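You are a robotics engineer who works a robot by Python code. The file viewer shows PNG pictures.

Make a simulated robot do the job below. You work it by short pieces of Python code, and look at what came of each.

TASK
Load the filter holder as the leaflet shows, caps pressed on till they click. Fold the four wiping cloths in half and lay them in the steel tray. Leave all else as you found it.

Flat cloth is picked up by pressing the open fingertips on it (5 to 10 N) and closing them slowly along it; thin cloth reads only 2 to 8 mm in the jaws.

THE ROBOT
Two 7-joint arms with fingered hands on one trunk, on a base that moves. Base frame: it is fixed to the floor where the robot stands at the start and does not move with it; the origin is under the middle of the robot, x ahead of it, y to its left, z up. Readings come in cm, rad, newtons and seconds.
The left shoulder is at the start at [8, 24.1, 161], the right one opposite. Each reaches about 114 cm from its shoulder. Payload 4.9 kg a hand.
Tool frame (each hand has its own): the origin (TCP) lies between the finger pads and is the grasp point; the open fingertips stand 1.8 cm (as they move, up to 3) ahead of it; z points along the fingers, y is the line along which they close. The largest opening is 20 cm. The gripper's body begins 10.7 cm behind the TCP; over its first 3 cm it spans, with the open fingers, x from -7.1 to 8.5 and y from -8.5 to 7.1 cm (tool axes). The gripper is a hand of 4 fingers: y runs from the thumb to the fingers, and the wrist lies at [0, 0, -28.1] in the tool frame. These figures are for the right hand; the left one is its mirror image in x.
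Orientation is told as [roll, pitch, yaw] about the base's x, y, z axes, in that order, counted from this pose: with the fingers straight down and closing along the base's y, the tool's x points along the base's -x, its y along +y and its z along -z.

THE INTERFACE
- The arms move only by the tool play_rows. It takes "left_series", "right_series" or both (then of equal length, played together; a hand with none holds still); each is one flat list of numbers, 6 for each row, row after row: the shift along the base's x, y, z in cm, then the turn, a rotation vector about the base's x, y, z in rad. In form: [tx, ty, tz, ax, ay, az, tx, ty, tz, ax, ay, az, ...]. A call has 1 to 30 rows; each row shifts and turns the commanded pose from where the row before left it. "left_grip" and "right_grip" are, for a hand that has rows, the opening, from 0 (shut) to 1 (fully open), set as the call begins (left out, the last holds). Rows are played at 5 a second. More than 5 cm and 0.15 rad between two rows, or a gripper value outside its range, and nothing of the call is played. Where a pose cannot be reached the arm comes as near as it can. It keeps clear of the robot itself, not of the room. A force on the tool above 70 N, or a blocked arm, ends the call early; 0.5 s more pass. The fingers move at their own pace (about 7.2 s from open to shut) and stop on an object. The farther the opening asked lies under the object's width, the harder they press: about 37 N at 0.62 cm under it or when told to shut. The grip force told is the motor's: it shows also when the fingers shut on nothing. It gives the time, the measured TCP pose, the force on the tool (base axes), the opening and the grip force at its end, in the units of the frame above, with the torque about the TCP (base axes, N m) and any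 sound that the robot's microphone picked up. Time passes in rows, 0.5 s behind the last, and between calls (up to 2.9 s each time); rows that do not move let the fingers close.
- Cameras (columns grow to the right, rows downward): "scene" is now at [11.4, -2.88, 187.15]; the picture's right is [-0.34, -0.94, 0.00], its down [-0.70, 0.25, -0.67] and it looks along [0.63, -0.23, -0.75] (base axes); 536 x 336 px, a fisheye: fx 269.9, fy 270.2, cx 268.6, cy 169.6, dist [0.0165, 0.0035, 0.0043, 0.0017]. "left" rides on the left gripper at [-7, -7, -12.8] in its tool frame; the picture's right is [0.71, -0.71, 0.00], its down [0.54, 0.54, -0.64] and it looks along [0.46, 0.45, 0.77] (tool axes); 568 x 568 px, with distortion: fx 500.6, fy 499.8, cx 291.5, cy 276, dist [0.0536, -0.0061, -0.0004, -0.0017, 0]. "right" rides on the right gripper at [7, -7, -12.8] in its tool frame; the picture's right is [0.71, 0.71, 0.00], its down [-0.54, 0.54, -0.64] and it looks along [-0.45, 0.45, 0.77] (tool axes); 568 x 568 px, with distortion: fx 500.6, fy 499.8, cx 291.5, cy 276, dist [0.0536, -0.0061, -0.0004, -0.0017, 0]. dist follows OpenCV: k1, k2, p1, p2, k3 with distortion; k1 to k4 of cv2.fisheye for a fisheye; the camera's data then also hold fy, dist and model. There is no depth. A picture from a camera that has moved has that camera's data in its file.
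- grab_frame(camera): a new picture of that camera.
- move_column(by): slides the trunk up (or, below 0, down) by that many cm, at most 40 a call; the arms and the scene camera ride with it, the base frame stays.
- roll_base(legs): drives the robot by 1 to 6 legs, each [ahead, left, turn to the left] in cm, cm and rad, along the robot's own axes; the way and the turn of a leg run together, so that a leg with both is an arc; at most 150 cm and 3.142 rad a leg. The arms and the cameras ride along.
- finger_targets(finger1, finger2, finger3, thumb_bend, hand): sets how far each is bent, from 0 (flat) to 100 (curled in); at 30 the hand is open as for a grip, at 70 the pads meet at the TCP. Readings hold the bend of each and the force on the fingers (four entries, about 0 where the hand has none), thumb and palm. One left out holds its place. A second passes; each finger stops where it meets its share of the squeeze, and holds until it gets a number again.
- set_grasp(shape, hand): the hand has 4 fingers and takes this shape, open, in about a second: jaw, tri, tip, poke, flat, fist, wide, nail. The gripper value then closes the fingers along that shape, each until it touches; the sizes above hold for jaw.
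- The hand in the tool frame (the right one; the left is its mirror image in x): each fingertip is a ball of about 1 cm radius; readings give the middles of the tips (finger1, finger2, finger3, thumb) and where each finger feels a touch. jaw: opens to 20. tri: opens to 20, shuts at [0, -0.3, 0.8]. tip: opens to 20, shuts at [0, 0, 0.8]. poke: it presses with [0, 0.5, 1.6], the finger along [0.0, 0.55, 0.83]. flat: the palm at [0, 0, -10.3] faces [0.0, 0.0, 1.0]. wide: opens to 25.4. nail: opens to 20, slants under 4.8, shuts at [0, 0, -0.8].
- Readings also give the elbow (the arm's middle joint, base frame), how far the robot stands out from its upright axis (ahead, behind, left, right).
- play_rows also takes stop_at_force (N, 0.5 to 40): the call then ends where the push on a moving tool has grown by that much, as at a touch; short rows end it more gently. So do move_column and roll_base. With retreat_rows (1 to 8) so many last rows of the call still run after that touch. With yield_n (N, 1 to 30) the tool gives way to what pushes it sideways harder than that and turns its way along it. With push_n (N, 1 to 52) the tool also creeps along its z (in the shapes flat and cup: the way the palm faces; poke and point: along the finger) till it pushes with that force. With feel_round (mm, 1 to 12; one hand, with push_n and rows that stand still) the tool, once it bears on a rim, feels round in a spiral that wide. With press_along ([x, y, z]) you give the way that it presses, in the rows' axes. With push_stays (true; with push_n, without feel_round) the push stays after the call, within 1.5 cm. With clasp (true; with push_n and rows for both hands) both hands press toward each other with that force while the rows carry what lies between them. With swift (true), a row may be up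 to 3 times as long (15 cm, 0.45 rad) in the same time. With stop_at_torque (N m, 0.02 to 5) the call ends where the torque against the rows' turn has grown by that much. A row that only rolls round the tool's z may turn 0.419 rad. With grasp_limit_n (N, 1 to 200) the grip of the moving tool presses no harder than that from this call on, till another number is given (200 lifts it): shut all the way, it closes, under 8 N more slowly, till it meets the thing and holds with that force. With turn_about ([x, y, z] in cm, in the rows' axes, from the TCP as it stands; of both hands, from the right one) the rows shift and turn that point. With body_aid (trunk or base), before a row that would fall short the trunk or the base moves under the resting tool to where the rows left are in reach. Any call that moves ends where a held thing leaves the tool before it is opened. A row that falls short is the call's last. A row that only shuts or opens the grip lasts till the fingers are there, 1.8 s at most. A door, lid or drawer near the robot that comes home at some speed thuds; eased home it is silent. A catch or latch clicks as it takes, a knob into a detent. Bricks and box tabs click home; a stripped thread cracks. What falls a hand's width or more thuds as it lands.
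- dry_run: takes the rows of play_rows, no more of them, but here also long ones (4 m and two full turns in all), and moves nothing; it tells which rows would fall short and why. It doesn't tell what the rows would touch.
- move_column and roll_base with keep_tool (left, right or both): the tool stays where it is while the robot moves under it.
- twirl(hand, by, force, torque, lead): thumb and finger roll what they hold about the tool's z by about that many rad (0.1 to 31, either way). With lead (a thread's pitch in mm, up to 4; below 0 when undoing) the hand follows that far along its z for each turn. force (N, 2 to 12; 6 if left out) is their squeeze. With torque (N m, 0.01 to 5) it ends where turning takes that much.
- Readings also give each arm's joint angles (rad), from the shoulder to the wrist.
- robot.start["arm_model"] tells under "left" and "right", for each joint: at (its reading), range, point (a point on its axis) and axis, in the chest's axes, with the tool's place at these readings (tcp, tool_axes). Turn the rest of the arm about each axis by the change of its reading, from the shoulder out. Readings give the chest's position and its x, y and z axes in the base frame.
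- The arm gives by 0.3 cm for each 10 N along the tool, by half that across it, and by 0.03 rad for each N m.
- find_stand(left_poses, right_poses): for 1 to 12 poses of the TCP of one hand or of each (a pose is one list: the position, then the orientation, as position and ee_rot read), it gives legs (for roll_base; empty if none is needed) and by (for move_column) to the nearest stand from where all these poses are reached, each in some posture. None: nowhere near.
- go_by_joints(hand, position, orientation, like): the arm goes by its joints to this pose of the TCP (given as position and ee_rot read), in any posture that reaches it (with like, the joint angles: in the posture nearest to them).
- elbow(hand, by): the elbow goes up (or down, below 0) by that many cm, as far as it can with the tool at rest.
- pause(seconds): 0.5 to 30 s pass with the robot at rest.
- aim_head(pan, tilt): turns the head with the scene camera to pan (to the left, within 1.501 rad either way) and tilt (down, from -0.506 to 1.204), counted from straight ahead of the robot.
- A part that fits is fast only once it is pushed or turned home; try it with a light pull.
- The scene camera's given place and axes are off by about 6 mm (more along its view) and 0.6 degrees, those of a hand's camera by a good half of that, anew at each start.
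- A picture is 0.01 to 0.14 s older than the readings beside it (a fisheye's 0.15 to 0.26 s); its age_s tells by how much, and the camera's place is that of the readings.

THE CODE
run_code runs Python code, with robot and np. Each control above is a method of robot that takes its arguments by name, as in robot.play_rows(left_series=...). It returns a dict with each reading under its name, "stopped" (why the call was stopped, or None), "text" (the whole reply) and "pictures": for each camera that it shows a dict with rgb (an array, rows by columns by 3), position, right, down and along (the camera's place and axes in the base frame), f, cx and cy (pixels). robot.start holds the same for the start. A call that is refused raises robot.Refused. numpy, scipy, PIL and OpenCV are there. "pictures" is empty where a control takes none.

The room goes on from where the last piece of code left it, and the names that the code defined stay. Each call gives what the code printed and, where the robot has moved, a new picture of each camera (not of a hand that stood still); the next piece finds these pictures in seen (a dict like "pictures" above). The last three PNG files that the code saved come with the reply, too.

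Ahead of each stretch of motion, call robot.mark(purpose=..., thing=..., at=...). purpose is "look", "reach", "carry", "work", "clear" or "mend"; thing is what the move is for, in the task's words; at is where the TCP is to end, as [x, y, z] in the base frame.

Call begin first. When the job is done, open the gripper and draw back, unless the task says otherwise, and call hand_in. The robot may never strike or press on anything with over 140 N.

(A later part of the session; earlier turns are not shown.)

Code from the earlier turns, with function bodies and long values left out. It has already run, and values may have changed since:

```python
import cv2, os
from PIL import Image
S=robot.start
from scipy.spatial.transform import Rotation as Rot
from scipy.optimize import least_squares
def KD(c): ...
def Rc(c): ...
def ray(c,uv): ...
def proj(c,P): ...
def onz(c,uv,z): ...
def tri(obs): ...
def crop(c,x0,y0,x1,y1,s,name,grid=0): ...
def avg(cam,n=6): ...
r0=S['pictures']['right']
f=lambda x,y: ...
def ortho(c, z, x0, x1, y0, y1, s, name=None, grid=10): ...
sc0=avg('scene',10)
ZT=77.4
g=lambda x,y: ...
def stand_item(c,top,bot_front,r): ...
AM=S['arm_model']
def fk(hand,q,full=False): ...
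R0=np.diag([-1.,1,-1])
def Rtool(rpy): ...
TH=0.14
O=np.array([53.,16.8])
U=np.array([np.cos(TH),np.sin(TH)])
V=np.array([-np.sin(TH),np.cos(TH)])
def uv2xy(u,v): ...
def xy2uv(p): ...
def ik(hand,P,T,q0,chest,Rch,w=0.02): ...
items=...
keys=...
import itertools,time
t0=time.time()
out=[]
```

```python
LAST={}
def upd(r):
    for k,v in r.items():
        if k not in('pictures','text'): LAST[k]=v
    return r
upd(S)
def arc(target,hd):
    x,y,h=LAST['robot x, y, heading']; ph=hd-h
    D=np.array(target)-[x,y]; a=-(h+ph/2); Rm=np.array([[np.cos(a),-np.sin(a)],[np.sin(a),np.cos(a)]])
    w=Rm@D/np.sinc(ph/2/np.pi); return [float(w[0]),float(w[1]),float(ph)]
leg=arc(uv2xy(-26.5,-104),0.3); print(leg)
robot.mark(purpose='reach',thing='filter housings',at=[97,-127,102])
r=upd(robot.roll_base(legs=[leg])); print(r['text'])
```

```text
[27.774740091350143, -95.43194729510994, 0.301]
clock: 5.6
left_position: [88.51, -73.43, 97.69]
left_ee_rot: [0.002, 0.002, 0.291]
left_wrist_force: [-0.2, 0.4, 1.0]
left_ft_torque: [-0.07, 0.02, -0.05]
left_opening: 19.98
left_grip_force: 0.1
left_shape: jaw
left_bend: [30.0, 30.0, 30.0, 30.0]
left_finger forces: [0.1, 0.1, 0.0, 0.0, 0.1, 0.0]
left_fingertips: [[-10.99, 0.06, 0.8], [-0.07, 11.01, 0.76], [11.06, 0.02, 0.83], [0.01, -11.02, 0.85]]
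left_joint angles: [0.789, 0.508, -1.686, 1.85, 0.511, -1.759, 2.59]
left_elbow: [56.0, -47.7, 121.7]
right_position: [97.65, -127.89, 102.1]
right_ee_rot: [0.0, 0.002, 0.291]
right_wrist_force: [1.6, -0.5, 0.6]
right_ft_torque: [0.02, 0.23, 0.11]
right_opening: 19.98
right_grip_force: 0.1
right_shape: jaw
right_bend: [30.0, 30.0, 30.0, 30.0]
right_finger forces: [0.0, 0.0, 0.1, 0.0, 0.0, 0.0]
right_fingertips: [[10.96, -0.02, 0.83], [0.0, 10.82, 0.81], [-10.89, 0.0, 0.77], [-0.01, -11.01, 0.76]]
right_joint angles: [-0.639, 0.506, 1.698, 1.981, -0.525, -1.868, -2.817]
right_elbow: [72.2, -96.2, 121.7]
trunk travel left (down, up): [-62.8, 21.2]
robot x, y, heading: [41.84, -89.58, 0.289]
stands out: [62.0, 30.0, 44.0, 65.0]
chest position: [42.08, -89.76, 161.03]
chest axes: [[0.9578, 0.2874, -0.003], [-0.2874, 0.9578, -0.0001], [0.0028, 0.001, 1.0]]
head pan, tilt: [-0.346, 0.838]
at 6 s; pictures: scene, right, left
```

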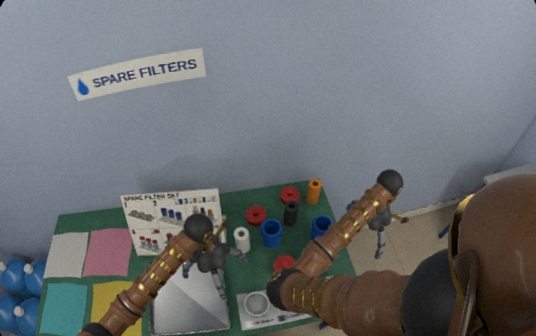

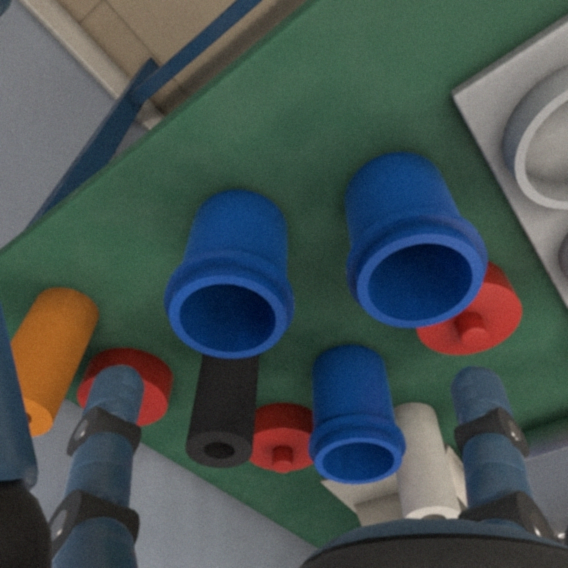

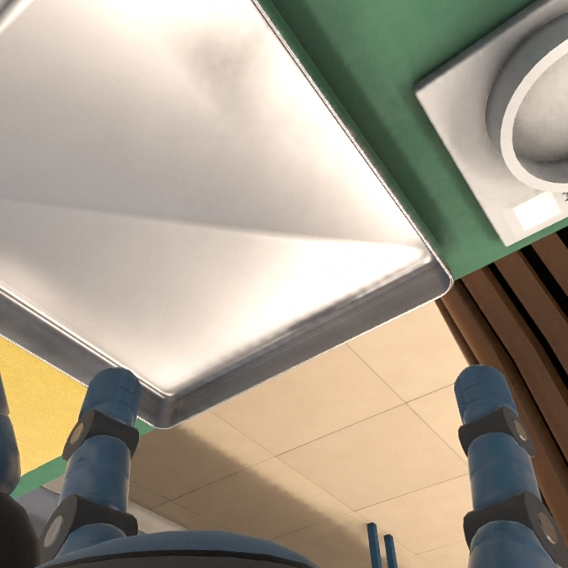

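```python
sc1=avg('scene',8); r1=avg('right',4); l1=avg('left',4)
crop(sc1,115,170,365,336,6,'a.png',10)
crop(r1,0,60,568,568,2.4,'b.png',20)
print(sc1['position'],r1['position'],l1['position'])
```

```text
[ 53.28 -89.32 187.15] [  93.06 -136.53  114.96] [ 97.21 -78.07 110.55]
at 6 s; pictures: a.png, b.png
```

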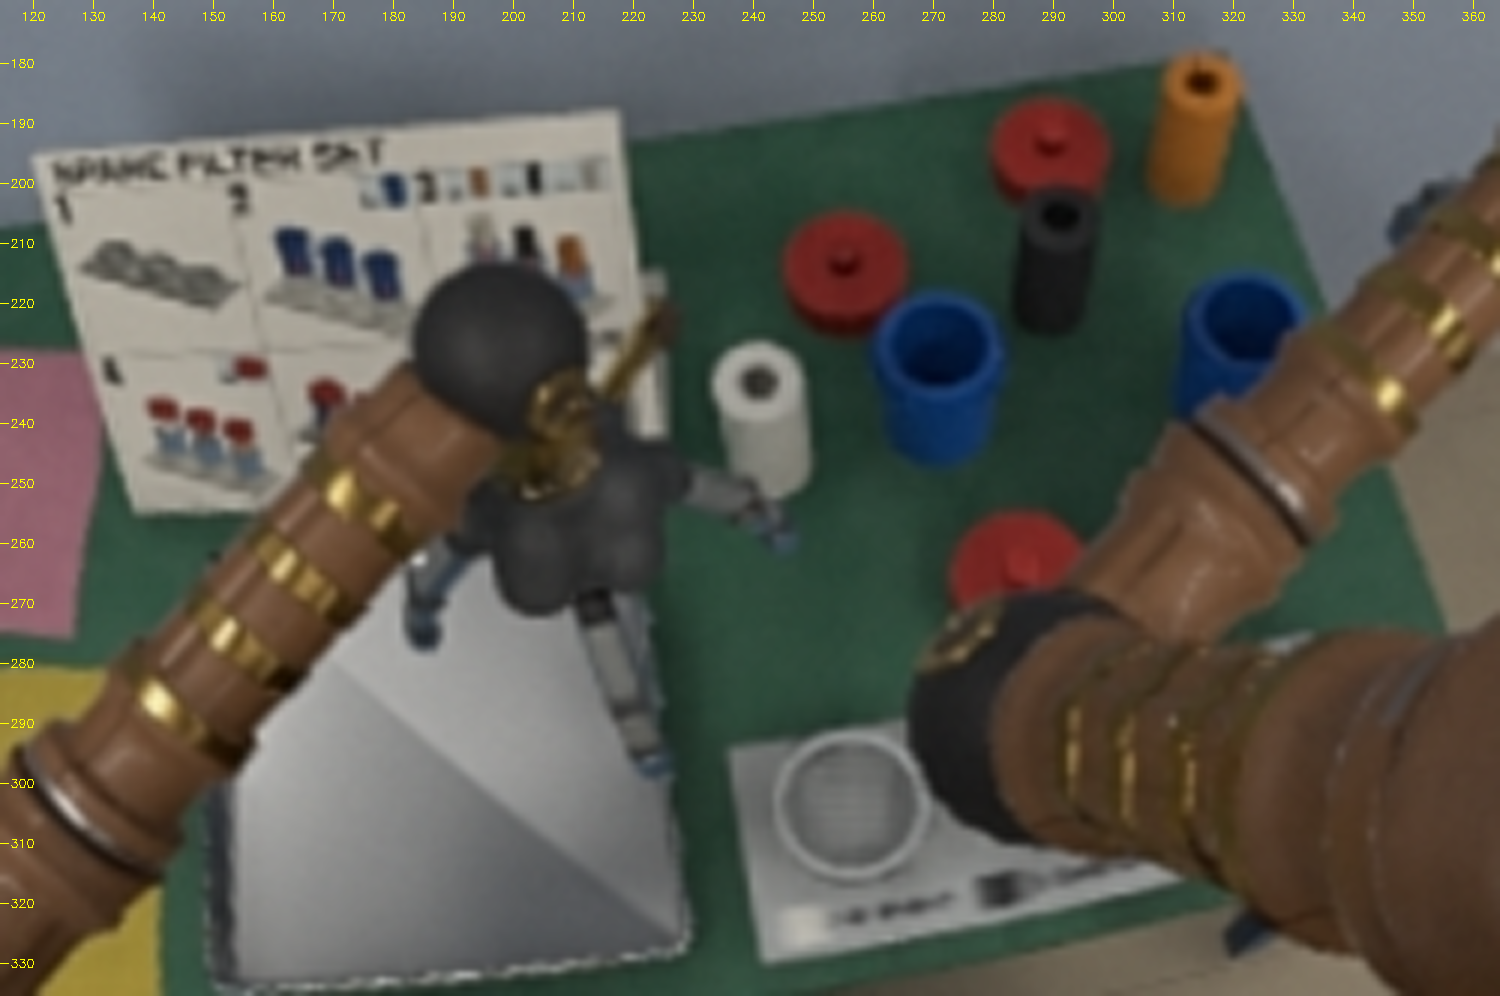

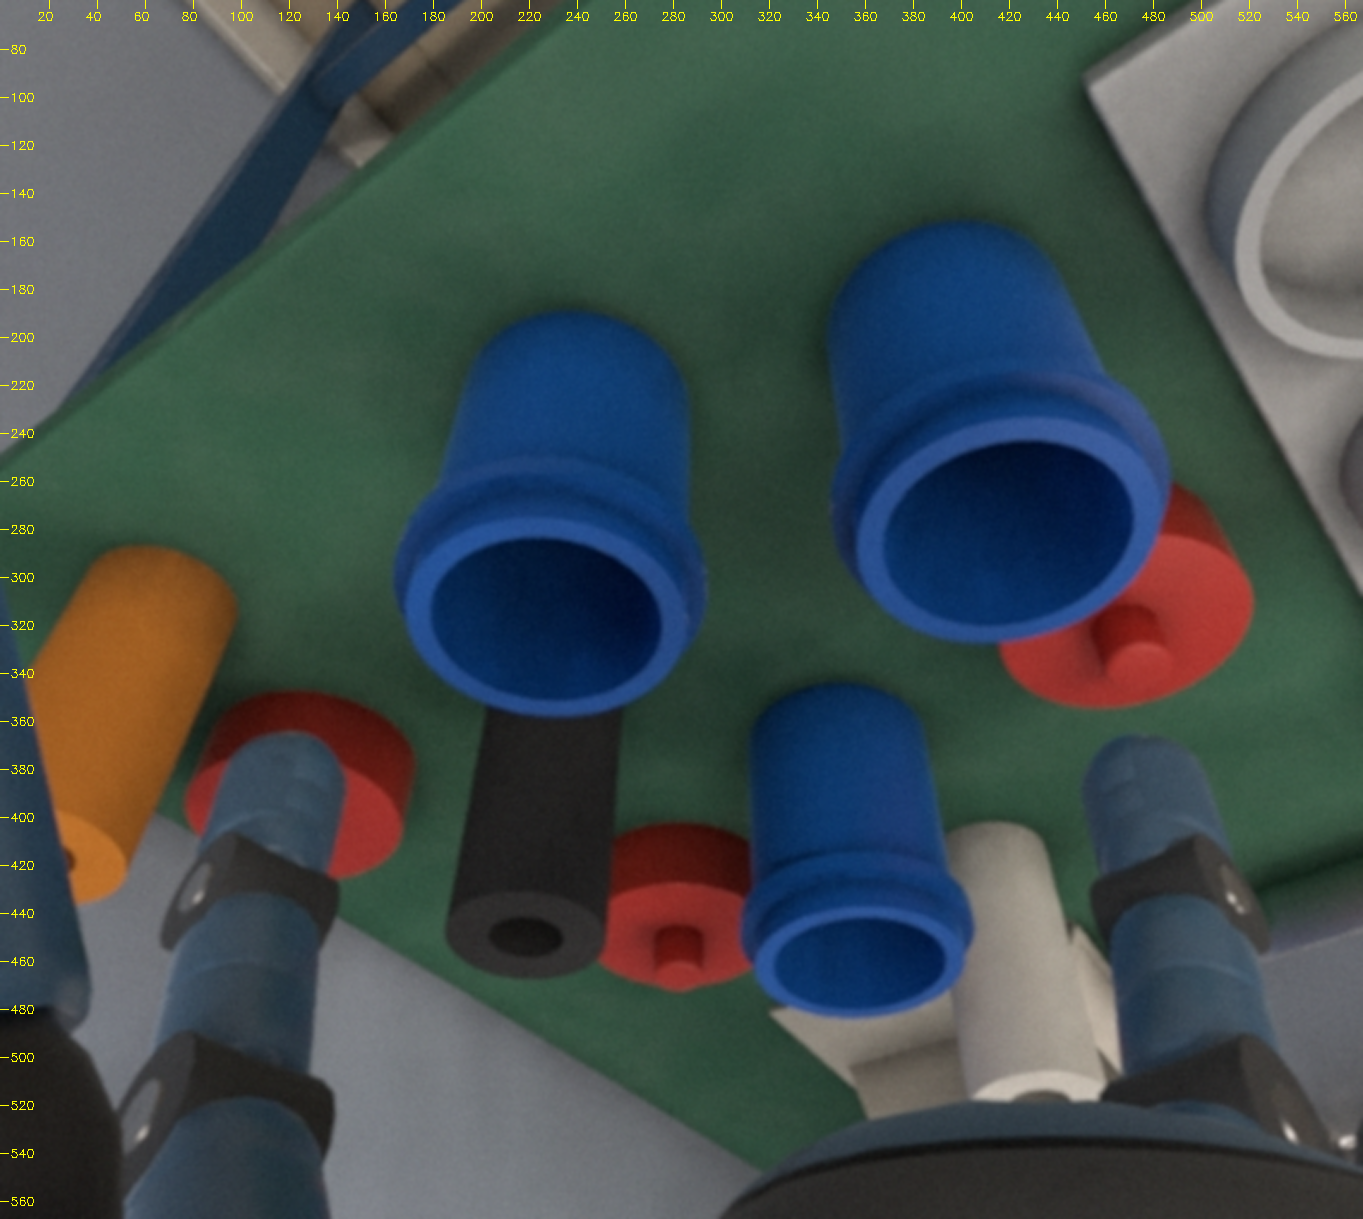

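```python
from scipy.ndimage import map_coordinates, gaussian_filter
def circ(C,r,a,n=None):
    a=np.asarray(a); e1=np.array([1.,0,0]);e2=np.array([0,1.,0])
    if n is not None:
        n=np.array(n)/np.linalg.norm(n); e1=np.cross([0,1.,0],n);e1/=np.linalg.norm(e1);e2=np.cross(n,e1)
    return np.array(C)+r*(np.cos(a)[:,None]*e1+np.sin(a)[:,None]*e2)
def edgepts(c,C,r,w=4,sign=0,arc=(0,360),n=72,thr=3,ch=None):
    a=np.radians(np.linspace(arc[0],arc[1],n,endpoint=False))
    p=proj(c,circ(C,r,a)); t=proj(c,circ(C,r,a+.01))-p; nn=np.c_[t[:,1],-t[:,0]]; nn/=np.linalg.norm(nn,axis=1)[:,None]
    o=proj(c,circ(C,r*1.02,a))-p; nn*=np.sign((nn*o).sum(1))[:,None]
    im=gaussian_filter(c['rgb'].astype(float),(0.6,0.6,0)); s=np.arange(-w,w+.01,.25); out=[]
    H,W=im.shape[:2]
    for pi,ni in zip(p,nn):
        q=pi+s[:,None]*ni
        if q.min()<1 or q[:,0].max()>W-2 or q[:,1].max()>H-2: continue
        v=np.array([map_coordinates(im[...,k],[q[:,1],q[:,0]],order=1) for k in range(3)]).T
        gr=np.gradient(gaussian_filter(v,(2,0)),axis=0)*4
        if ch is not None: m=gr@np.array(ch)
        elif sign: m=sign*gr.mean(1)
        else: m=np.linalg.norm(gr,axis=1)/1.7
        i=np.argmax(m)
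        if 0<i<len(s)-1 and m[i]>thr:
            d=(m[i-1]-m[i+1])/(2*(m[i-1]-2*m[i]+m[i+1])-1e-9); out.append(pi+(s[i]+d*.25)*ni)
    return np.array(out).reshape(-1,2)
def fitc(c,pts,z,r=None):
    P=onz(c,pts,z)[:,:2]
    if r is None:
        s=least_squares(lambda x:np.linalg.norm(P-x[:2],axis=1)-x[2],np.r_[P.mean(0),4],loss='soft_l1',f_scale=.03); return s.x,np.median(abs(s.fun))
    s=least_squares(lambda x:np.linalg.norm(P-x[:2],axis=1)-r,P.mean(0),loss='soft_l1',f_scale=.03); return np.r_[s.x,r],np.median(abs(s.fun))
def refine(c,C,r,fixr=False,ws=(6,3,2),**k):
    C=np.array(C,float)
    for w in ws:
        pts=edgepts(c,C,r,w,**k); x,e=fitc(c,pts,C[2],r if fixr else None); C[:2]=x[:2]; r=x[2]
    return C,r,e,pts
def draw(c,circs,name,box=None,s=2,pts=[]):
    H,W=c['rgb'].shape[:2]; x0,y0,x1,y1=box or (0,0,W,H)
    I=cv2.resize(np.ascontiguousarray(c['rgb'][y0:y1,x0:x1]),None,fx=s,fy=s,interpolation=cv2.INTER_CUBIC)
    for C,r in circs:
        p=(proj(c,circ(C,r,np.linspace(0,2*np.pi,60)))-[x0,y0]+.5)*s-.5
        for q in p:
            if abs(q).max()<1e4: cv2.circle(I,tuple(int(round(v)) for v in q),1,(255,255,0),-1)
    for P in pts:
        q=(proj(c,P)-[x0,y0]+.5)*s-.5; cv2.drawMarker(I,tuple(int(round(v)) for v in q),(255,0,255),0,10,1)
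    Image.fromarray(I).save(name)
gs=lambda x,y:np.array([115+x/6-.5,170+y/6-.5]); gr_=lambda x,y:np.array([x/2.4-.5,60+y/2.4-.5])
print('A',tri([(sc0,g(360,365)),(sc1,gs(939,347)),(r1,gr_(860,958))]))
print('B',tri([(sc0,g(630,302)),(sc1,gs(1250,322)),(r1,gr_(546,615))]))
print('C',tri([(sc0,g(717,440)),(r1,gr_(1008,535))]))
print('black',tri([(sc0,g(407,232)),(sc1,gs(1060,215)),(r1,gr_(526,937))]))
print('orange',tri([(sc0,g(453,102)),(sc1,gs(1202,80)),(r1,gr_(45,858))]))
print('white',tri([(sc0,g(220,418)),(sc1,gs(759,381)),(r1,gr_(1043,1102))]))
print('holder corner',tri([(sc0,g(335,848)),(sc1,gs(729,747)),(l1,(416,91))]))
print('holder corner',tri([(sc1,gs(760,963)),(l1,(505,247))]))
hs={}
for n,uv in [('C',gr_(1008,535)),('B',gr_(546,615)),('A',gr_(860,958))]:
    C=onz(r1,uv,89); C,ri,e,p=refine(r1,C,3.1,sign=1,ws=(8,4,2)); C2,ro,e2,p2=refine(r1,C,ri+.65,sign=-1,ws=(4,2)); print(n,C,ri,e,C2,ro,e2); hs[n]=(C,ri,ro)
draw(r1,[(C,ri) for C,ri,ro in hs.values()]+[(C,ro) for C,ri,ro in hs.values()]+[(np.r_[C[:2],ZT],ro) for C,ri,ro in hs.values()],'a.png',(140,120,540,500),3)
```

```text
A (array([109.05, -93.45,  88.82]), [0.4, 0.3, 1.4])
B (array([ 109.79, -115.69,   88.4 ]), [0.2, 0.3, 1.0])
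C (array([  96.27, -112.31,   88.75]), [0.4, 3.4])
black (array([ 118.66, -102.98,   90.12]), [0.3, 0.5, 1.3])
orange (array([ 130.5 , -115.3 ,   90.14]), [0.3, 0.3, 2.7])
white (array([105.92, -81.11,  90.32]), [0.4, 0.2, 2.7])
holder corner (array([ 83.66, -78.53,  78.79]), [0.8, 1.4, 16.3])
holder corner (array([ 68.89, -80.68,  79.48]), [2.1, 11.3])
C [  96.12 -112.56   89.  ] 3.4882141221364917 0.004479136009235329 [  96.11 -112.53   89.  ] 4.272135439392366 0.0228781395356501
B [ 109.54 -115.91   89.  ] 3.4788490709345323 0.0062450987271780445 [ 109.54 -115.91   89.  ] 4.248902104664754 0.008800865605364638
A [109.04 -93.45  89.  ] 3.4685957581181377 0.008964153787078155 [109.04 -93.48  89.  ] 4.2355534740566245 0.013120268929732504
at 6 s; pictures: a.png
```

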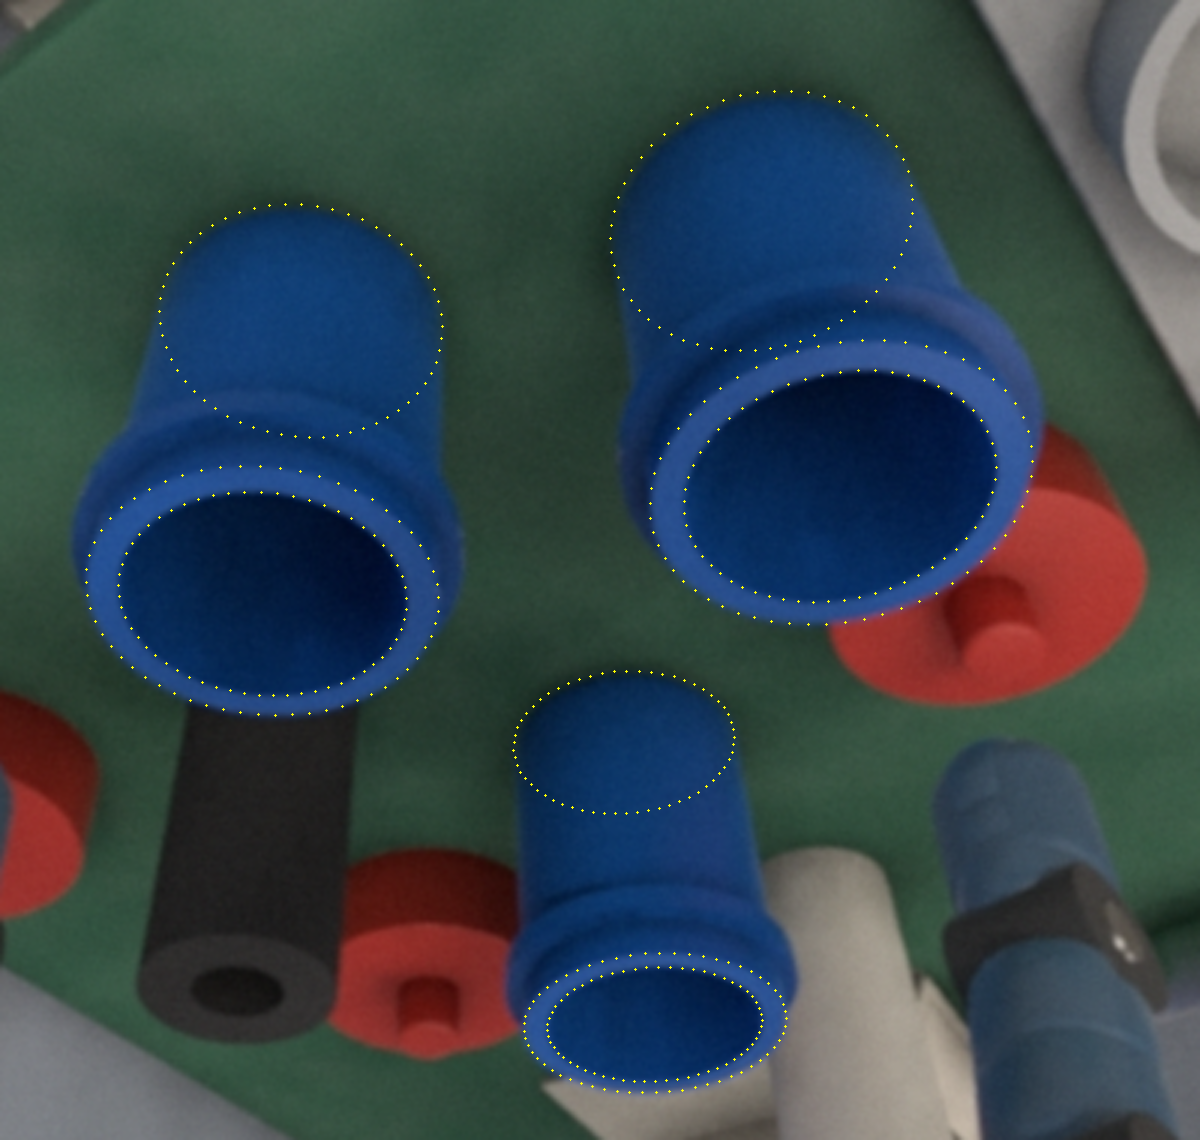

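```python
from scipy.spatial.transform import Slerp
def pose(h): return np.array(LAST[h+'_position'],float), Rot.from_euler('xyz',LAST[h+'_ee_rot'])
def RR(o): return o if isinstance(o,Rot) else (Rot.from_euler('z',o) if np.isscalar(o) else Rot.from_euler('xyz',o))
def curve(pts,blend=4):
    pts=[np.array(p,float) for p in pts]; out=[pts[0]]
    for i in range(1,len(pts)-1):
        a,b,c=pts[i-1],pts[i],pts[i+1]; la,lc=np.linalg.norm(a-b),np.linalg.norm(c-b)
        bl=blend[i-1] if np.ndim(blend) else blend
        d=min(bl,la*(.5 if i>1 else .9),lc*(.5 if i<len(pts)-2 else .9))
        p0=b+(a-b)/max(la,1e-9)*d; p2=b+(c-b)/max(lc,1e-9)*d
        for t in np.linspace(0,1,12): out.append((1-t)**2*p0+2*t*(1-t)*b+t*t*p2)
    out.append(pts[-1]); return np.array(out)
def ease(n,k=2):
    w=np.ones(n)
    for i in range(min(k,n//2)): w[i]=w[-1-i]=(i+1)/(k+1)
    return np.r_[0,np.cumsum(w)]/w.sum()
def plan(h,pts,ori=None,step=4.0,n=None,blend=4,rot=(0,1),astep=.13,start=None,k=2):
    p0,R0_=start or pose(h); R1=R0_ if ori is None else RR(ori)
    if np.ndim(pts)==1: pts=[pts]
    C=curve([p0]+list(pts),blend); L=np.r_[0,np.cumsum(np.linalg.norm(np.diff(C,axis=0),axis=1))]
    rv=(R1*R0_.inv()).as_rotvec(); ang=np.linalg.norm(rv)
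    if n is None:
        n=1
        while True:
            d=np.diff(ease(n,k)).max()
            if d*L[-1]<=step and d*ang/(rot[1]-rot[0])<=astep: break
            n+=1
    s=ease(n,k); P=np.array([np.interp(s*L[-1],L,C[:,j]) for j in range(3)]).T
    a=np.clip((s-rot[0])/(rot[1]-rot[0]),0,1)
    return np.c_[np.diff(P,axis=0),np.diff(a)[:,None]*rv]
def show(r,hs=('right',)):
    print('t',r.get('clock'),'stopped:',r['stopped'])
    for h in hs:
        print(' ',h,'pos',np.array(r[h+'_position']),'rot',np.round(r[h+'_ee_rot'],3).tolist(),'F',r[h+'_wrist_force'],'T',r[h+'_ft_torque'],'open',r[h+'_opening'],'grip',r[h+'_grip_force'],'ff',r[h+'_finger forces'],'q',np.array(r[h+'_joint angles']),'elbow',r[h+'_elbow'])
    known=('left_','right_','clock','trunk travel','robot x','stands out','chest','head pan')
    for l in r['text'].split('\n'):
        if not l.startswith(known) or 'touch' in l or 'mean' in l: print('  >',l)
def play(right=None,left=None,rg=None,lg=None,quiet=False,**k):
    a={}
    if right is not None: a['right_series']=[float(x) for x in np.ravel(right)]
    if left is not None: a['left_series']=[float(x) for x in np.ravel(left)]
    if rg is not None: a['right_grip']=float(rg/20)
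    if lg is not None: a['left_grip']=float(lg/20)
    r=upd(robot.play_rows(**a,**k))
    if not quiet: show(r,[h for h,x in(('right',right),('left',left)) if x is not None])
    return r
def dry(right=None,left=None,**k):
    a={}
    if right is not None: a['right_series']=[float(x) for x in np.ravel(right)]
    if left is not None: a['left_series']=[float(x) for x in np.ravel(left)]
    print('dry:',robot.dry_run(**a,**k)['text'])
def mark(p,t,at): robot.mark(purpose=p,thing=t,at=[float(round(x,1)) for x in at])
YW=-0.645
R=plan('right',[[96.2,-112.4,98]],YW,n=14); Lr=plan('left',[[84,-66,104],[74,-42,110]],0.29,n=14)
print(np.abs(R).max(0),np.abs(Lr).max(0))
dry(R,Lr)
```

```text
[0.12 1.29 0.34 0.   0.   0.08] [1.31 2.8  1.83 0.   0.   0.  ]
dry: every row is in reach
left fingertips at the last pose, as now bent (base frame): [[84.4, -38.8, 109.3], [70.7, -31.5, 109.2], [63.3, -45.2, 109.3], [77.0, -52.5, 109.3]]
right fingertips at the last pose, as now bent (base frame): [[87.4, -105.9, 97.2], [102.7, -103.7, 97.3], [104.9, -119.0, 97.3], [89.5, -121.2, 97.2]]
at 6 s; pictures: scene
```

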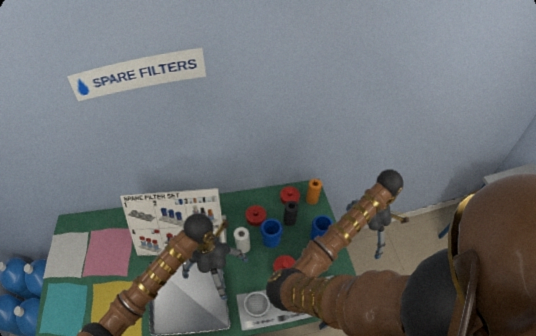

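```python
mark('reach','first blue housing',[96.2,-112.4,85.3])
r=play(R,Lr,rg=12.5)
print(r['right_fingertips'],r['right_bend'])
```

```text
t 9.5 stopped: None
  right pos [  96.13 -112.43   98.08] rot [-0.003, -0.003, -0.641] F [0.4, -0.1, 0.3] T [0.02, 0.32, 0.17] open 12.48 grip 0.0 ff [0.1, 0.0, 0.0, 0.1, 0.0, 0.0] q [-0.95  0.9   2.06  2.02 -0.76 -1.51 -1.91] elbow [70.7, -80.1, 131.6]
  left pos [ 73.89 -42.01 110.06] rot [0.0, 0.002, 0.291] F [-1.7, -0.1, 0.2] T [0.08, -0.54, 0.06] open 19.98 grip 0.2 ff [0.0, 0.1, 0.0, 0.0, 0.1, 0.1] q [ 1.59  1.   -1.91  2.25  0.92 -1.69  2.29] elbow [34.7, -28.3, 135.8]
  > left joints allow a turn about the tool's z of: [5.934, -1.047]
  > right joints allow a turn about the tool's z of: [5.585, -1.745]
[[7.14, -0.06, 0.75], [-0.02, 7.19, 0.79], [-7.16, 0.09, 0.82], [0.0, -7.15, 0.83]] [45.0, 45.0, 45.0, 45.0]
at 10 s; pictures: scene, right, left
```

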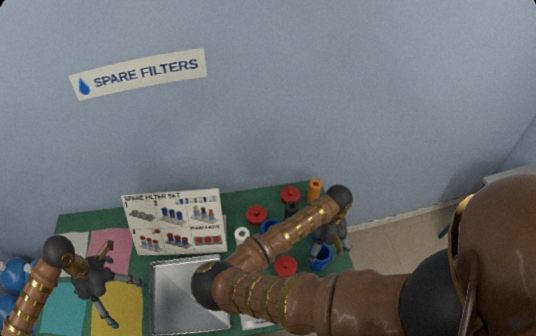

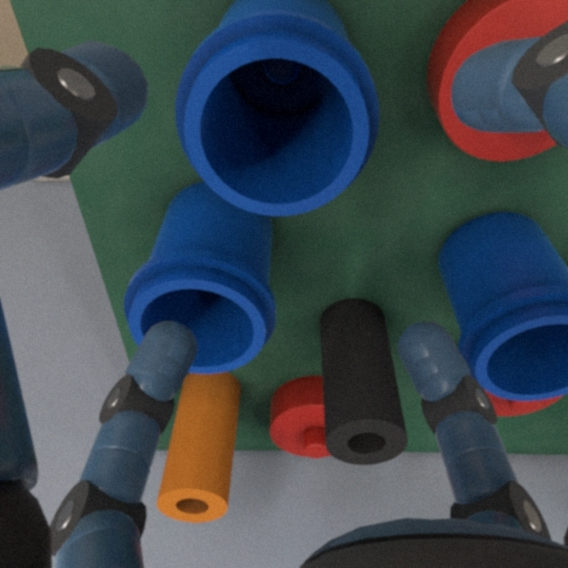

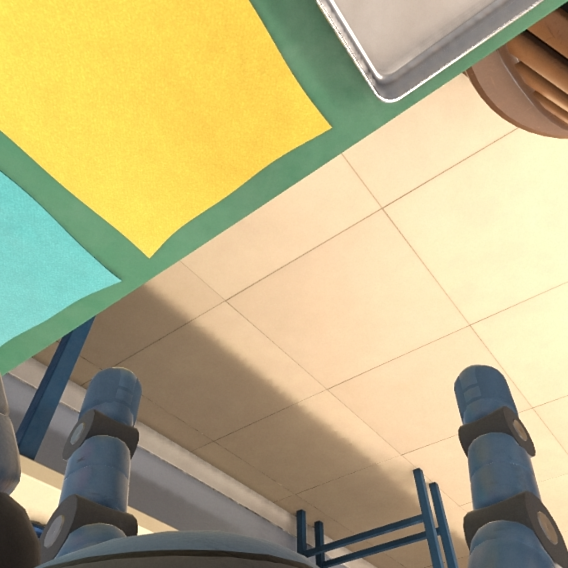

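```python
sc2=avg('scene',10); r2=avg('right',4); l2=avg('left',3)
crop(sc2,115,183,235,260,11,'a.png')
obs=[]  # (cam, name, kind, pts)
for n in 'ABC':
    C,ri,ro=hs[n]
    obs.append((r1,n,'hi',edgepts(r1,C,ri,2,sign=1))); obs.append((r1,n,'ho',edgepts(r1,C,ro,2,sign=-1)))
    C2,r_,e,p=refine(r2,C,ri,sign=1,ws=(10,4,2)); C3,r3,e3,p3=refine(r2,C2,r_+.77,sign=-1,ws=(3,2)); print(n,C2,r_,e,C3,r3,e3,len(p),len(p3))
    obs.append((r2,n,'hi',p)); obs.append((r2,n,'ho',p3))
for c,n,uv in [(r1,'black',gr_(526,937)),(r2,'black',(366,441)),(r2,'orange',(193,506))]:
    C=onz(c,uv,90.2); C,r_,e,p=refine(c,C,1.35,sign=1,ws=(4,2),thr=1.5,n=36); print(n,C,r_,e); obs.append((c,n,'ci',p))
    C2,r2_,e,p=refine(c,C,2.9,ws=(4,2),thr=1.5); print(n,C2,r2_,e); obs.append((c,n,'co',p))
def corr(c,m):
    d=dict(c); Rm=Rc(c); d['position']=np.array(c['position'])+m[:3]@Rm
    Rn=Rot.from_rotvec(m[3:]*np.pi/180).as_matrix()@Rm; d['right'],d['down'],d['along']=Rn; return d
names=['A','B','C','black','orange']
def unpack(x):
    return x[:6],dict(zip(names,x[6:16].reshape(5,2))),dict(hi=(x[16],x[18]),ho=(x[16],x[19]),ci=(x[17],x[20]),co=(x[17],x[21]))
def res(x):
    m,XY,ZR=unpack(x); o=[m[:3]/.3,m[3:]/.35]
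    for c,n,k,p in obs:
        z,r_=ZR[k]; P=onz(corr(c,m),p,z); o.append((np.linalg.norm(P[:,:2]-XY[n],axis=1)-r_)/.15)
    return np.concatenate(o)
x0=np.r_[np.zeros(6),hs['A'][0][:2],hs['B'][0][:2],hs['C'][0][:2],118.6,-103,130.5,-115.3,89,90.2,3.5,4.25,1.35,2.9]
s=least_squares(res,x0,loss='soft_l1',f_scale=.5); print(unpack(s.x)); print(np.sqrt(np.diag(np.linalg.inv(s.jac.T@s.jac))))
```

```text
A [109.61 -93.85  89.  ] 3.520546905860279 0.00618503051578756 [109.64 -93.75  89.  ] 4.3705782767639985 0.019211808957730003 46 42
B [ 110.05 -116.45   89.  ] 3.502973945460346 0.005464257948984308 [ 110.07 -116.46   89.  ] 4.286206612681993 0.014425758454275073 59 60
C [  96.58 -113.1    89.  ] 3.5098240846190443 0.004918478056970432 [  96.58 -113.11   89.  ] 4.257761705710983 0.006661048275773851 72 67
black [ 118.55 -103.24   90.2 ] 1.3784629934262738 0.009082735897027572
black [ 118.53 -103.27   90.2 ] 3.0210507092615333 0.01844730003492323
black [ 119.08 -103.54   90.2 ] 1.3962419551266398 0.0071251907999297925
black [ 119.06 -103.54   90.2 ] 3.0461021012950646 0.017443547406332582
orange [ 130.87 -116.19   90.2 ] 1.3745098725512899 0.004040514426011388
orange [ 130.84 -116.18   90.2 ] 3.032985299428853 0.012876857858118207
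(array([-0.15,  0.02,  0.02,  0.02,  0.21,  0.05]), {'A': array([108.87, -94.84]), 'B': array([ 109.32, -116.61]), 'C': array([  96.29, -113.36]), 'black': array([ 118.28, -104.08]), 'orange': array([ 129.82, -116.41])}, {'hi': (np.float64(89.77519557859662), np.float64(3.380009052349416)), 'ho': (np.float64(89.77519557859662), np.float64(4.131462021824055)), 'ci': (np.float64(90.7585183412288), np.float64(1.3503926597877185)), 'co': (np.float64(90.7585183412288), np.float64(2.9635937068620852))})
[0.2  0.25 0.26 0.07 0.27 0.31 0.17 0.17 0.03 0.03 0.11 0.12 0.13 0.1  0.2  0.13 0.35 0.34 0.03 0.03 0.02 0.03]
at 10 s; pictures: a.png
```

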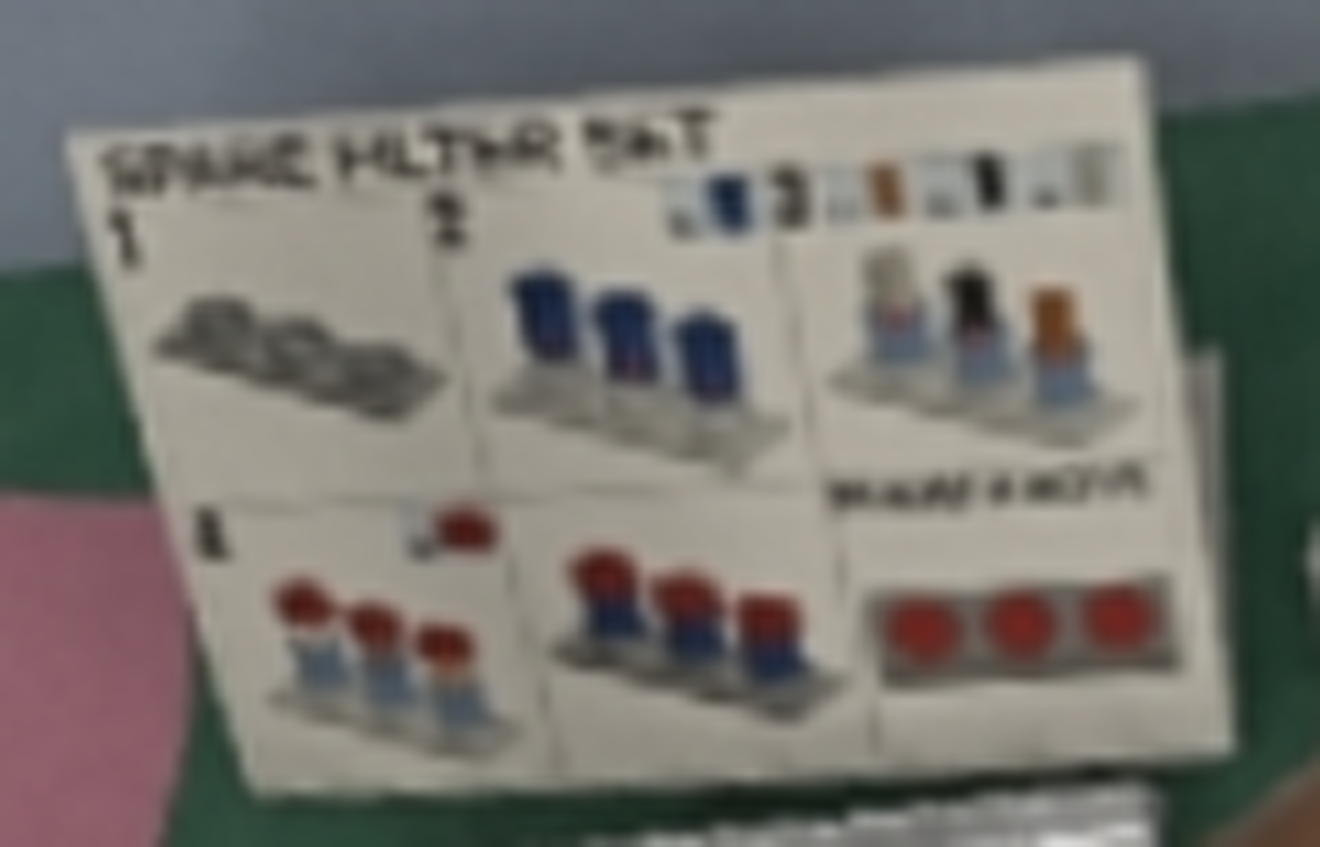

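```python
def toolcam(c,P,R):  # camera in tool frame
    T=R.as_matrix()@R0; d=dict(c); d['position']=T.T@(np.array(c['position'])-P)
    for k in('right','down','along'): d[k]=T.T@np.array(c[k])
    return d
def nomcam(c,h):
    d=dict(c); sg=1 if h=='right' else -1
    t=toolcam(c,*pose(h)); return t
tc=nomcam(r2,'right'); print(tc['position'],Rc(tc).round(4).tolist())
def tipedges(c,tip,rad=1.0,w=9):
    ctr=proj(c,tip); d=np.array(tip)-c['position']; d/=np.linalg.norm(d)
    back=proj(c,np.array(tip)+np.r_[0.3*np.sign(np.round(tip[:2])),-2.5])-ctr; a0=np.arctan2(-back[1],-back[0])
    rp=c['f']*rad/np.linalg.norm(np.array(tip)-c['position'])
    im=gaussian_filter(c['rgb'].astype(float),(.8,.8,0)); out=[]
    for a in a0+np.radians(np.linspace(-75,75,16)):
        n=np.array([np.cos(a),np.sin(a)]); s=np.arange(rp-w,rp+w+8,.25); q=ctr+s[:,None]*n
        v=np.array([map_coordinates(im[...,k],[q[:,1],q[:,0]],order=1) for k in range(3)]).T
        m=np.linalg.norm(np.gradient(v,axis=0),axis=1); i=np.argmax(m); out.append(q[i])
    return np.array(out)
tipobs=[]
for img,rr in((r0,11.0),(r2,7.16)):
    c=dict(tc); c['rgb']=img['rgb']; I=cv2.resize(img['rgb'],None,fx=2,fy=2)
    for tip in ([rr,0,.8],[0,rr,.8],[-rr,0,.8],[0,-rr,.8]):
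        tip=np.array(tip); p=proj(c,tip)
        if p.min()<30 or p.max()>540: continue
        e=tipedges(c,tip); tipobs.append((tip,e))
        for q in e: cv2.circle(I,tuple(int(v*2+.5) for v in q),2,(255,255,0),-1)
        cv2.drawMarker(I,tuple(int(v*2+.5) for v in p),(255,0,255))
    Image.fromarray(I).save('t%d.png'%int(rr))
def tipres(m,rad,tobs,tc):
    c=corr(tc,m);o=[]
    for tip,e in tobs:
        d=ray(c,e); w=tip-c['position']; o.append(np.linalg.norm(np.cross(d,w),axis=1)-rad)
    return np.concatenate(o)
s2=least_squares(lambda x:np.r_[tipres(x[:6],x[6],tipobs,tc)/.05,x[:3]/.3,x[3:6]/.35],np.r_[np.zeros(6),1],loss='soft_l1'); print(s2.x,np.median(abs(s2.fun))*.05)
```

```text
[  6.94  -6.88 -12.86] [[0.7057, 0.7084, 0.0008], [-0.5415, 0.5401, -0.6442], [-0.4569, 0.4543, 0.7648]]
[-0.23 -0.5   0.23  0.62 -0.03  0.04  1.09] 0.025330793402521312
at 10 s; pictures: t11.png, t7.png
```

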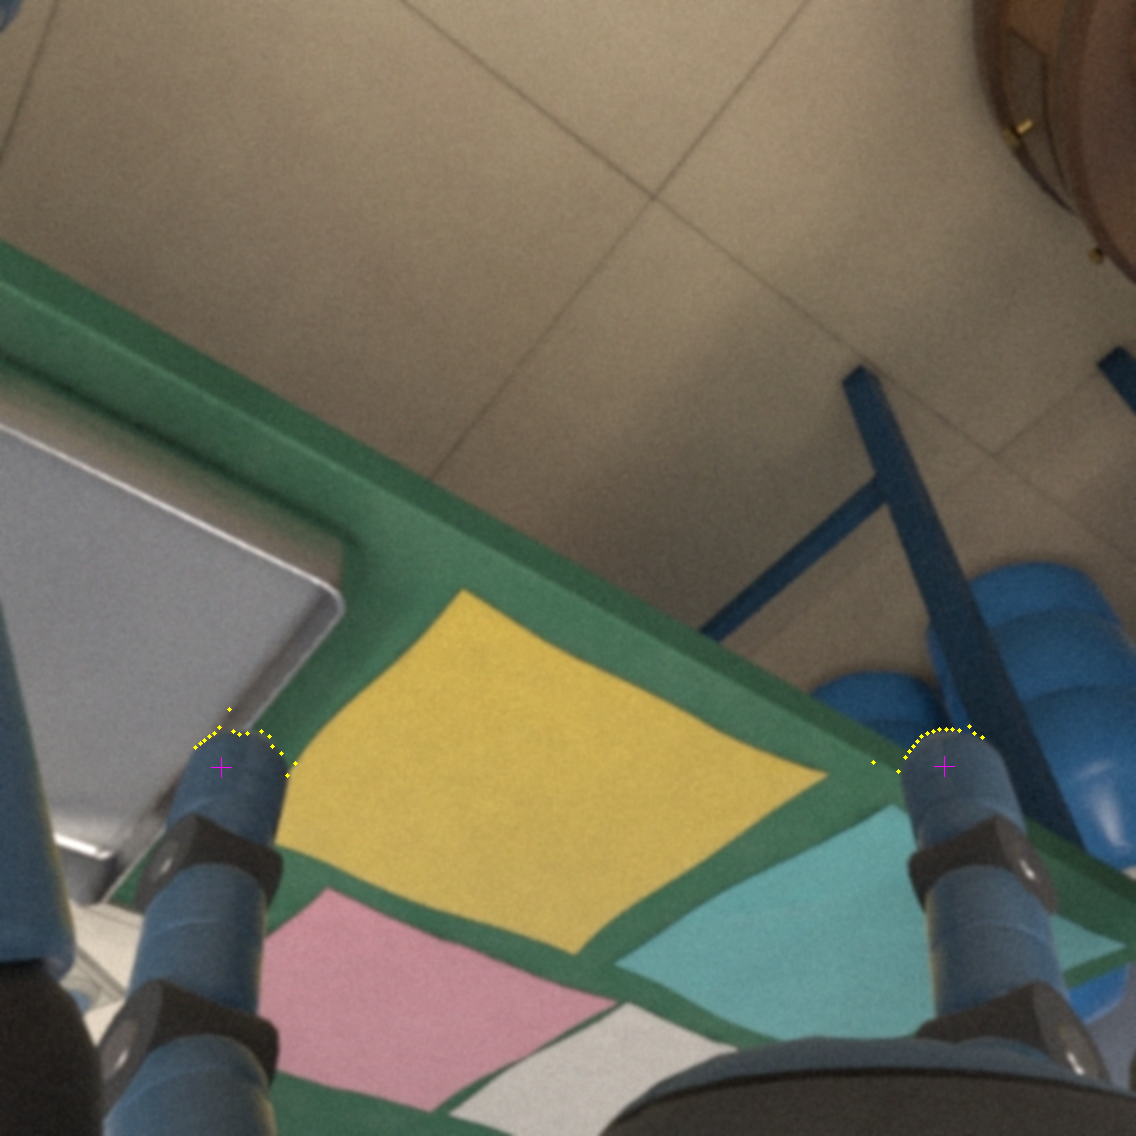

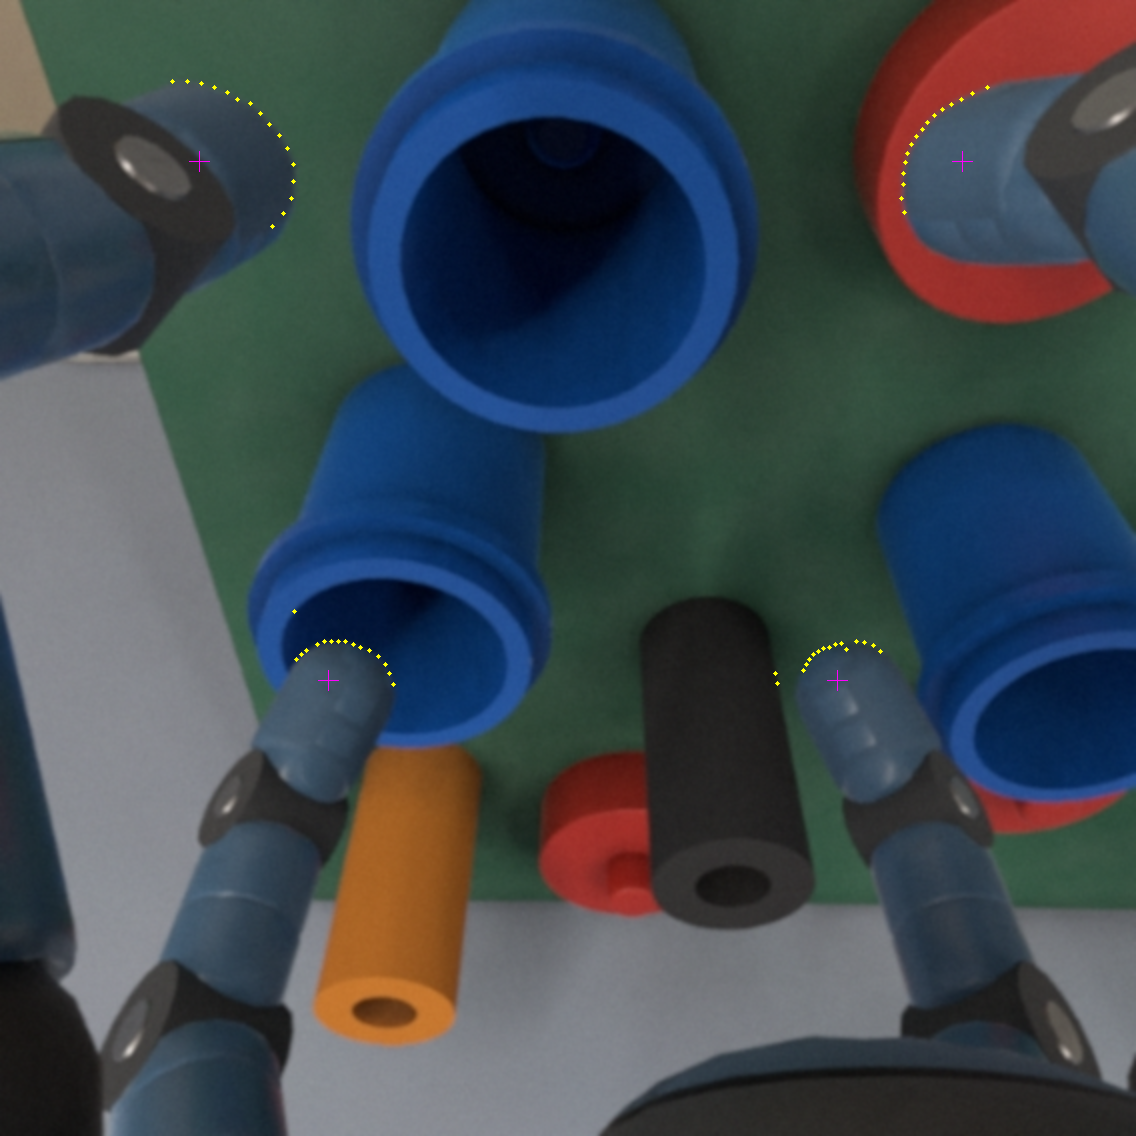

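```python
def res2(x): return np.r_[res(x[:-1]),tipres(x[:6],x[-1],tipobs,tc)/.25]
s=least_squares(res2,np.r_[s.x[:22],1.09],loss='soft_l1',f_scale=.5); MR,XY,ZR=unpack(s.x); print(MR,XY,ZR,s.x[-1])
c=corr(r1,MR)
for z in (80.5,81,81.5,82):
    p=onz(c,np.array([[515,165],[530,118],[550,90],[522,190],[540,204],[560,208]]),z); 
    x=least_squares(lambda x:np.linalg.norm(p[:,:2]-x[:2],axis=1)-x[2],[84,-113,5]).x
    C,ro,e,_=refine(c,np.r_[x[:2],z],x[2],sign=-1,ws=(4,2),arc=(-170,0)); C2,ri,e2,_=refine(c,C,ro-.7,sign=-0,ws=(3,2),arc=(-170,0)); print(z,C,ro,e,C2,ri,e2)
    p=onz(l1,np.array([[500,140],[510,98],[535,60],[562,40],[510,170],[535,188],[560,192]]),z); 
    x=least_squares(lambda x:np.linalg.norm(p[:,:2]-x[:2],axis=1)-x[2],[80,-87,5]).x
    C,ro,e,_=refine(l1,np.r_[x[:2],z],x[2],sign=-1,ws=(4,2),arc=(0,170)); print('   L',C,ro,e)
    print('   sc',tri([(sc0,g(505,832)),(sc1,gs(853,806))]),onz(sc0,np.array([g(505,832),g(662,752),g(806,680)]),z))
```

```text
[-0.17 -0.23  0.09  0.05  0.15  0.15] {'A': array([108.81, -94.74]), 'B': array([ 109.32, -116.62]), 'C': array([  96.21, -113.38]), 'black': array([ 118.28, -104.01]), 'orange': array([ 129.93, -116.38])} {'hi': (np.float64(89.45131213277527), np.float64(3.3967087546065393)), 'ho': (np.float64(89.45131213277527), np.float64(4.151833015896175)), 'ci': (np.float64(90.4455174336457), np.float64(1.357671228645667)), 'co': (np.float64(90.4455174336457), np.float64(2.979714490201295))} 1.027900465670117
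80.5 [  81.72 -111.78   80.5 ] 5.646088463838203 0.010963611946084306 [  82.12 -111.95   80.5 ] 4.514682389260947 0.004640570792885157
   L [ 77.6 -88.2  80.5] 5.299837489845129 0.005005462442102981
   sc (array([ 79.03, -86.06,  81.57]), [0.6, 0.9]) [[  80.06  -86.82   80.5 ]
 [  81.86  -99.71   80.5 ]
 [  83.51 -112.74   80.5 ]]
81 [  81.89 -112.15   81.  ] 5.563890466432911 0.01083101536772535 [  82.28 -112.31   81.  ] 4.450266629649199 0.004168655644302355
   L [ 77.92 -88.03  81.  ] 5.211618429156208 0.004929680652964397
   sc (array([ 79.03, -86.06,  81.57]), [0.6, 0.9]) [[  79.74  -86.43   81.  ]
 [  81.53  -99.26   81.  ]
 [  83.18 -112.23   81.  ]]
81.5 [  82.06 -112.51   81.5 ] 5.481684713639686 0.01069761605767372 [  82.44 -112.67   81.5 ] 4.384993384363817 0.004033441852538289
   L [ 78.25 -87.86  81.5 ] 5.123400414959454 0.004853648659334464
   sc (array([ 79.03, -86.06,  81.57]), [0.6, 0.9]) [[  79.42  -86.03   81.5 ]
 [  81.2   -98.8    81.5 ]
 [  82.84 -111.71   81.5 ]]
82 [  82.22 -112.87   82.  ] 5.399471248678374 0.01056340032777392 [  82.6  -113.03   82.  ] 4.319139550288345 0.003971671497848384
   L [ 78.58 -87.69  82.  ] 5.035183451918275 0.004777360674323106
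   sc (array([ 79.03, -86.06,  81.57]), [0.6, 0.9]) [[  79.1   -85.64   82.  ]
 [  80.87  -98.35   82.  ]
 [  82.5  -111.2    82.  ]]
at 10 s; pictures: none, as the robot has not moved
```

```python
Z=lambda n:np.zeros((n,6))
r=play(plan('right',[[96.2,-113.35,93],[96.2,-113.35,85.8]],YW,step=2.8),rg=11.6)
r=play(Z(2),rg=0,grasp_limit_n=25)
print(r['text'])
```

```text
t 11.3 stopped: None
  right pos [  96.16 -113.34   85.76] rot [0.002, 0.003, -0.649] F [-0.8, -0.8, 0.3] T [-0.01, -0.04, 0.18] open 11.54 grip 0.1 ff [0.0, 0.1, 0.1, 0.1, 0.0, 0.0] q [-0.9   0.79  2.15  1.74 -0.66 -1.31 -1.85] elbow [70.7, -84.0, 128.0]
  > right joints allow a turn about the tool's z of: [5.411, -1.745]
t 13.4 stopped: None
  right pos [  96.17 -113.33   85.74] rot [0.002, 0.003, -0.649] F [-0.7, -0.9, 0.3] T [-0.04, -0.08, 0.15] open 7.84 grip 25.1 ff [21.5, 21.7, 22.0, 0.0, 21.9, 0.0] q [-0.9   0.79  2.15  1.74 -0.66 -1.31 -1.85] elbow [70.7, -84.0, 128.0]
  > left_mean force: [-1.61, -0.09, 0.13]
  > right_mean force: [-0.78, -0.91, 0.41]
  > right_touch: [[4.07, 0.13, 0.78], [-0.15, 4.08, 0.66], [-4.09, -0.09, 0.84], [0.1, -4.21, 0.74]]
  > right joints allow a turn about the tool's z of: [5.411, -1.745]
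clock: 13.4
left_position: [73.9, -42.03, 110.05]
left_ee_rot: [0.0, 0.002, 0.291]
left_wrist_force: [-1.6, -0.1, 0.1]
left_mean force: [-1.61, -0.09, 0.13]
left_ft_torque: [0.1, -0.52, 0.02]
left_opening: 19.98
left_grip_force: 0.0
left_shape: jaw
left_bend: [30.0, 30.0, 30.0, 30.0]
left_finger forces: [0.0, 0.0, 0.0, 0.1, 0.0, 0.0]
left_fingertips: [[-10.99, 0.06, 0.8], [-0.07, 11.01, 0.76], [11.06, 0.02, 0.83], [0.01, -11.02, 0.85]]
left_joint angles: [1.595, 1.0, -1.911, 2.253, 0.923, -1.693, 2.288]
left_elbow: [34.7, -28.3, 135.7]
right_position: [96.17, -113.33, 85.74]
right_ee_rot: [0.002, 0.003, -0.649]
right_wrist_force: [-0.7, -0.9, 0.3]
right_mean force: [-0.78, -0.91, 0.41]
right_ft_torque: [-0.04, -0.08, 0.15]
right_opening: 7.84
right_grip_force: 25.1
right_shape: jaw
right_bend: [55.0, 55.0, 55.0, 54.0]
right_finger forces: [21.5, 21.7, 22.0, 0.0, 21.9, 0.0]
right_fingertips: [[4.86, 0.03, 0.76], [0.05, 4.76, 0.67], [-4.68, -0.08, 0.75], [0.0, -4.75, 0.85]]
right_touch: [[4.07, 0.13, 0.78], [-0.15, 4.08, 0.66], [-4.09, -0.09, 0.84], [0.1, -4.21, 0.74]]
right_joint angles: [-0.899, 0.791, 2.155, 1.744, -0.658, -1.307, -1.854]
right_elbow: [70.7, -84.0, 128.0]
right joints allow a turn about the tool's z of: [5.411, -1.745]
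trunk travel left (down, up): [-62.8, 21.2]
robot x, y, heading: [41.85, -89.59, 0.289]
stands out: [57.0, 30.0, 71.0, 46.0]
chest position: [42.04, -89.55, 161.07]
chest axes: [[0.9578, 0.2875, -0.0031], [-0.2875, 0.9578, -0.0016], [0.0025, 0.0024, 1.0]]
head pan, tilt: [-0.346, 0.838]
at 13 s; pictures: scene, right
```

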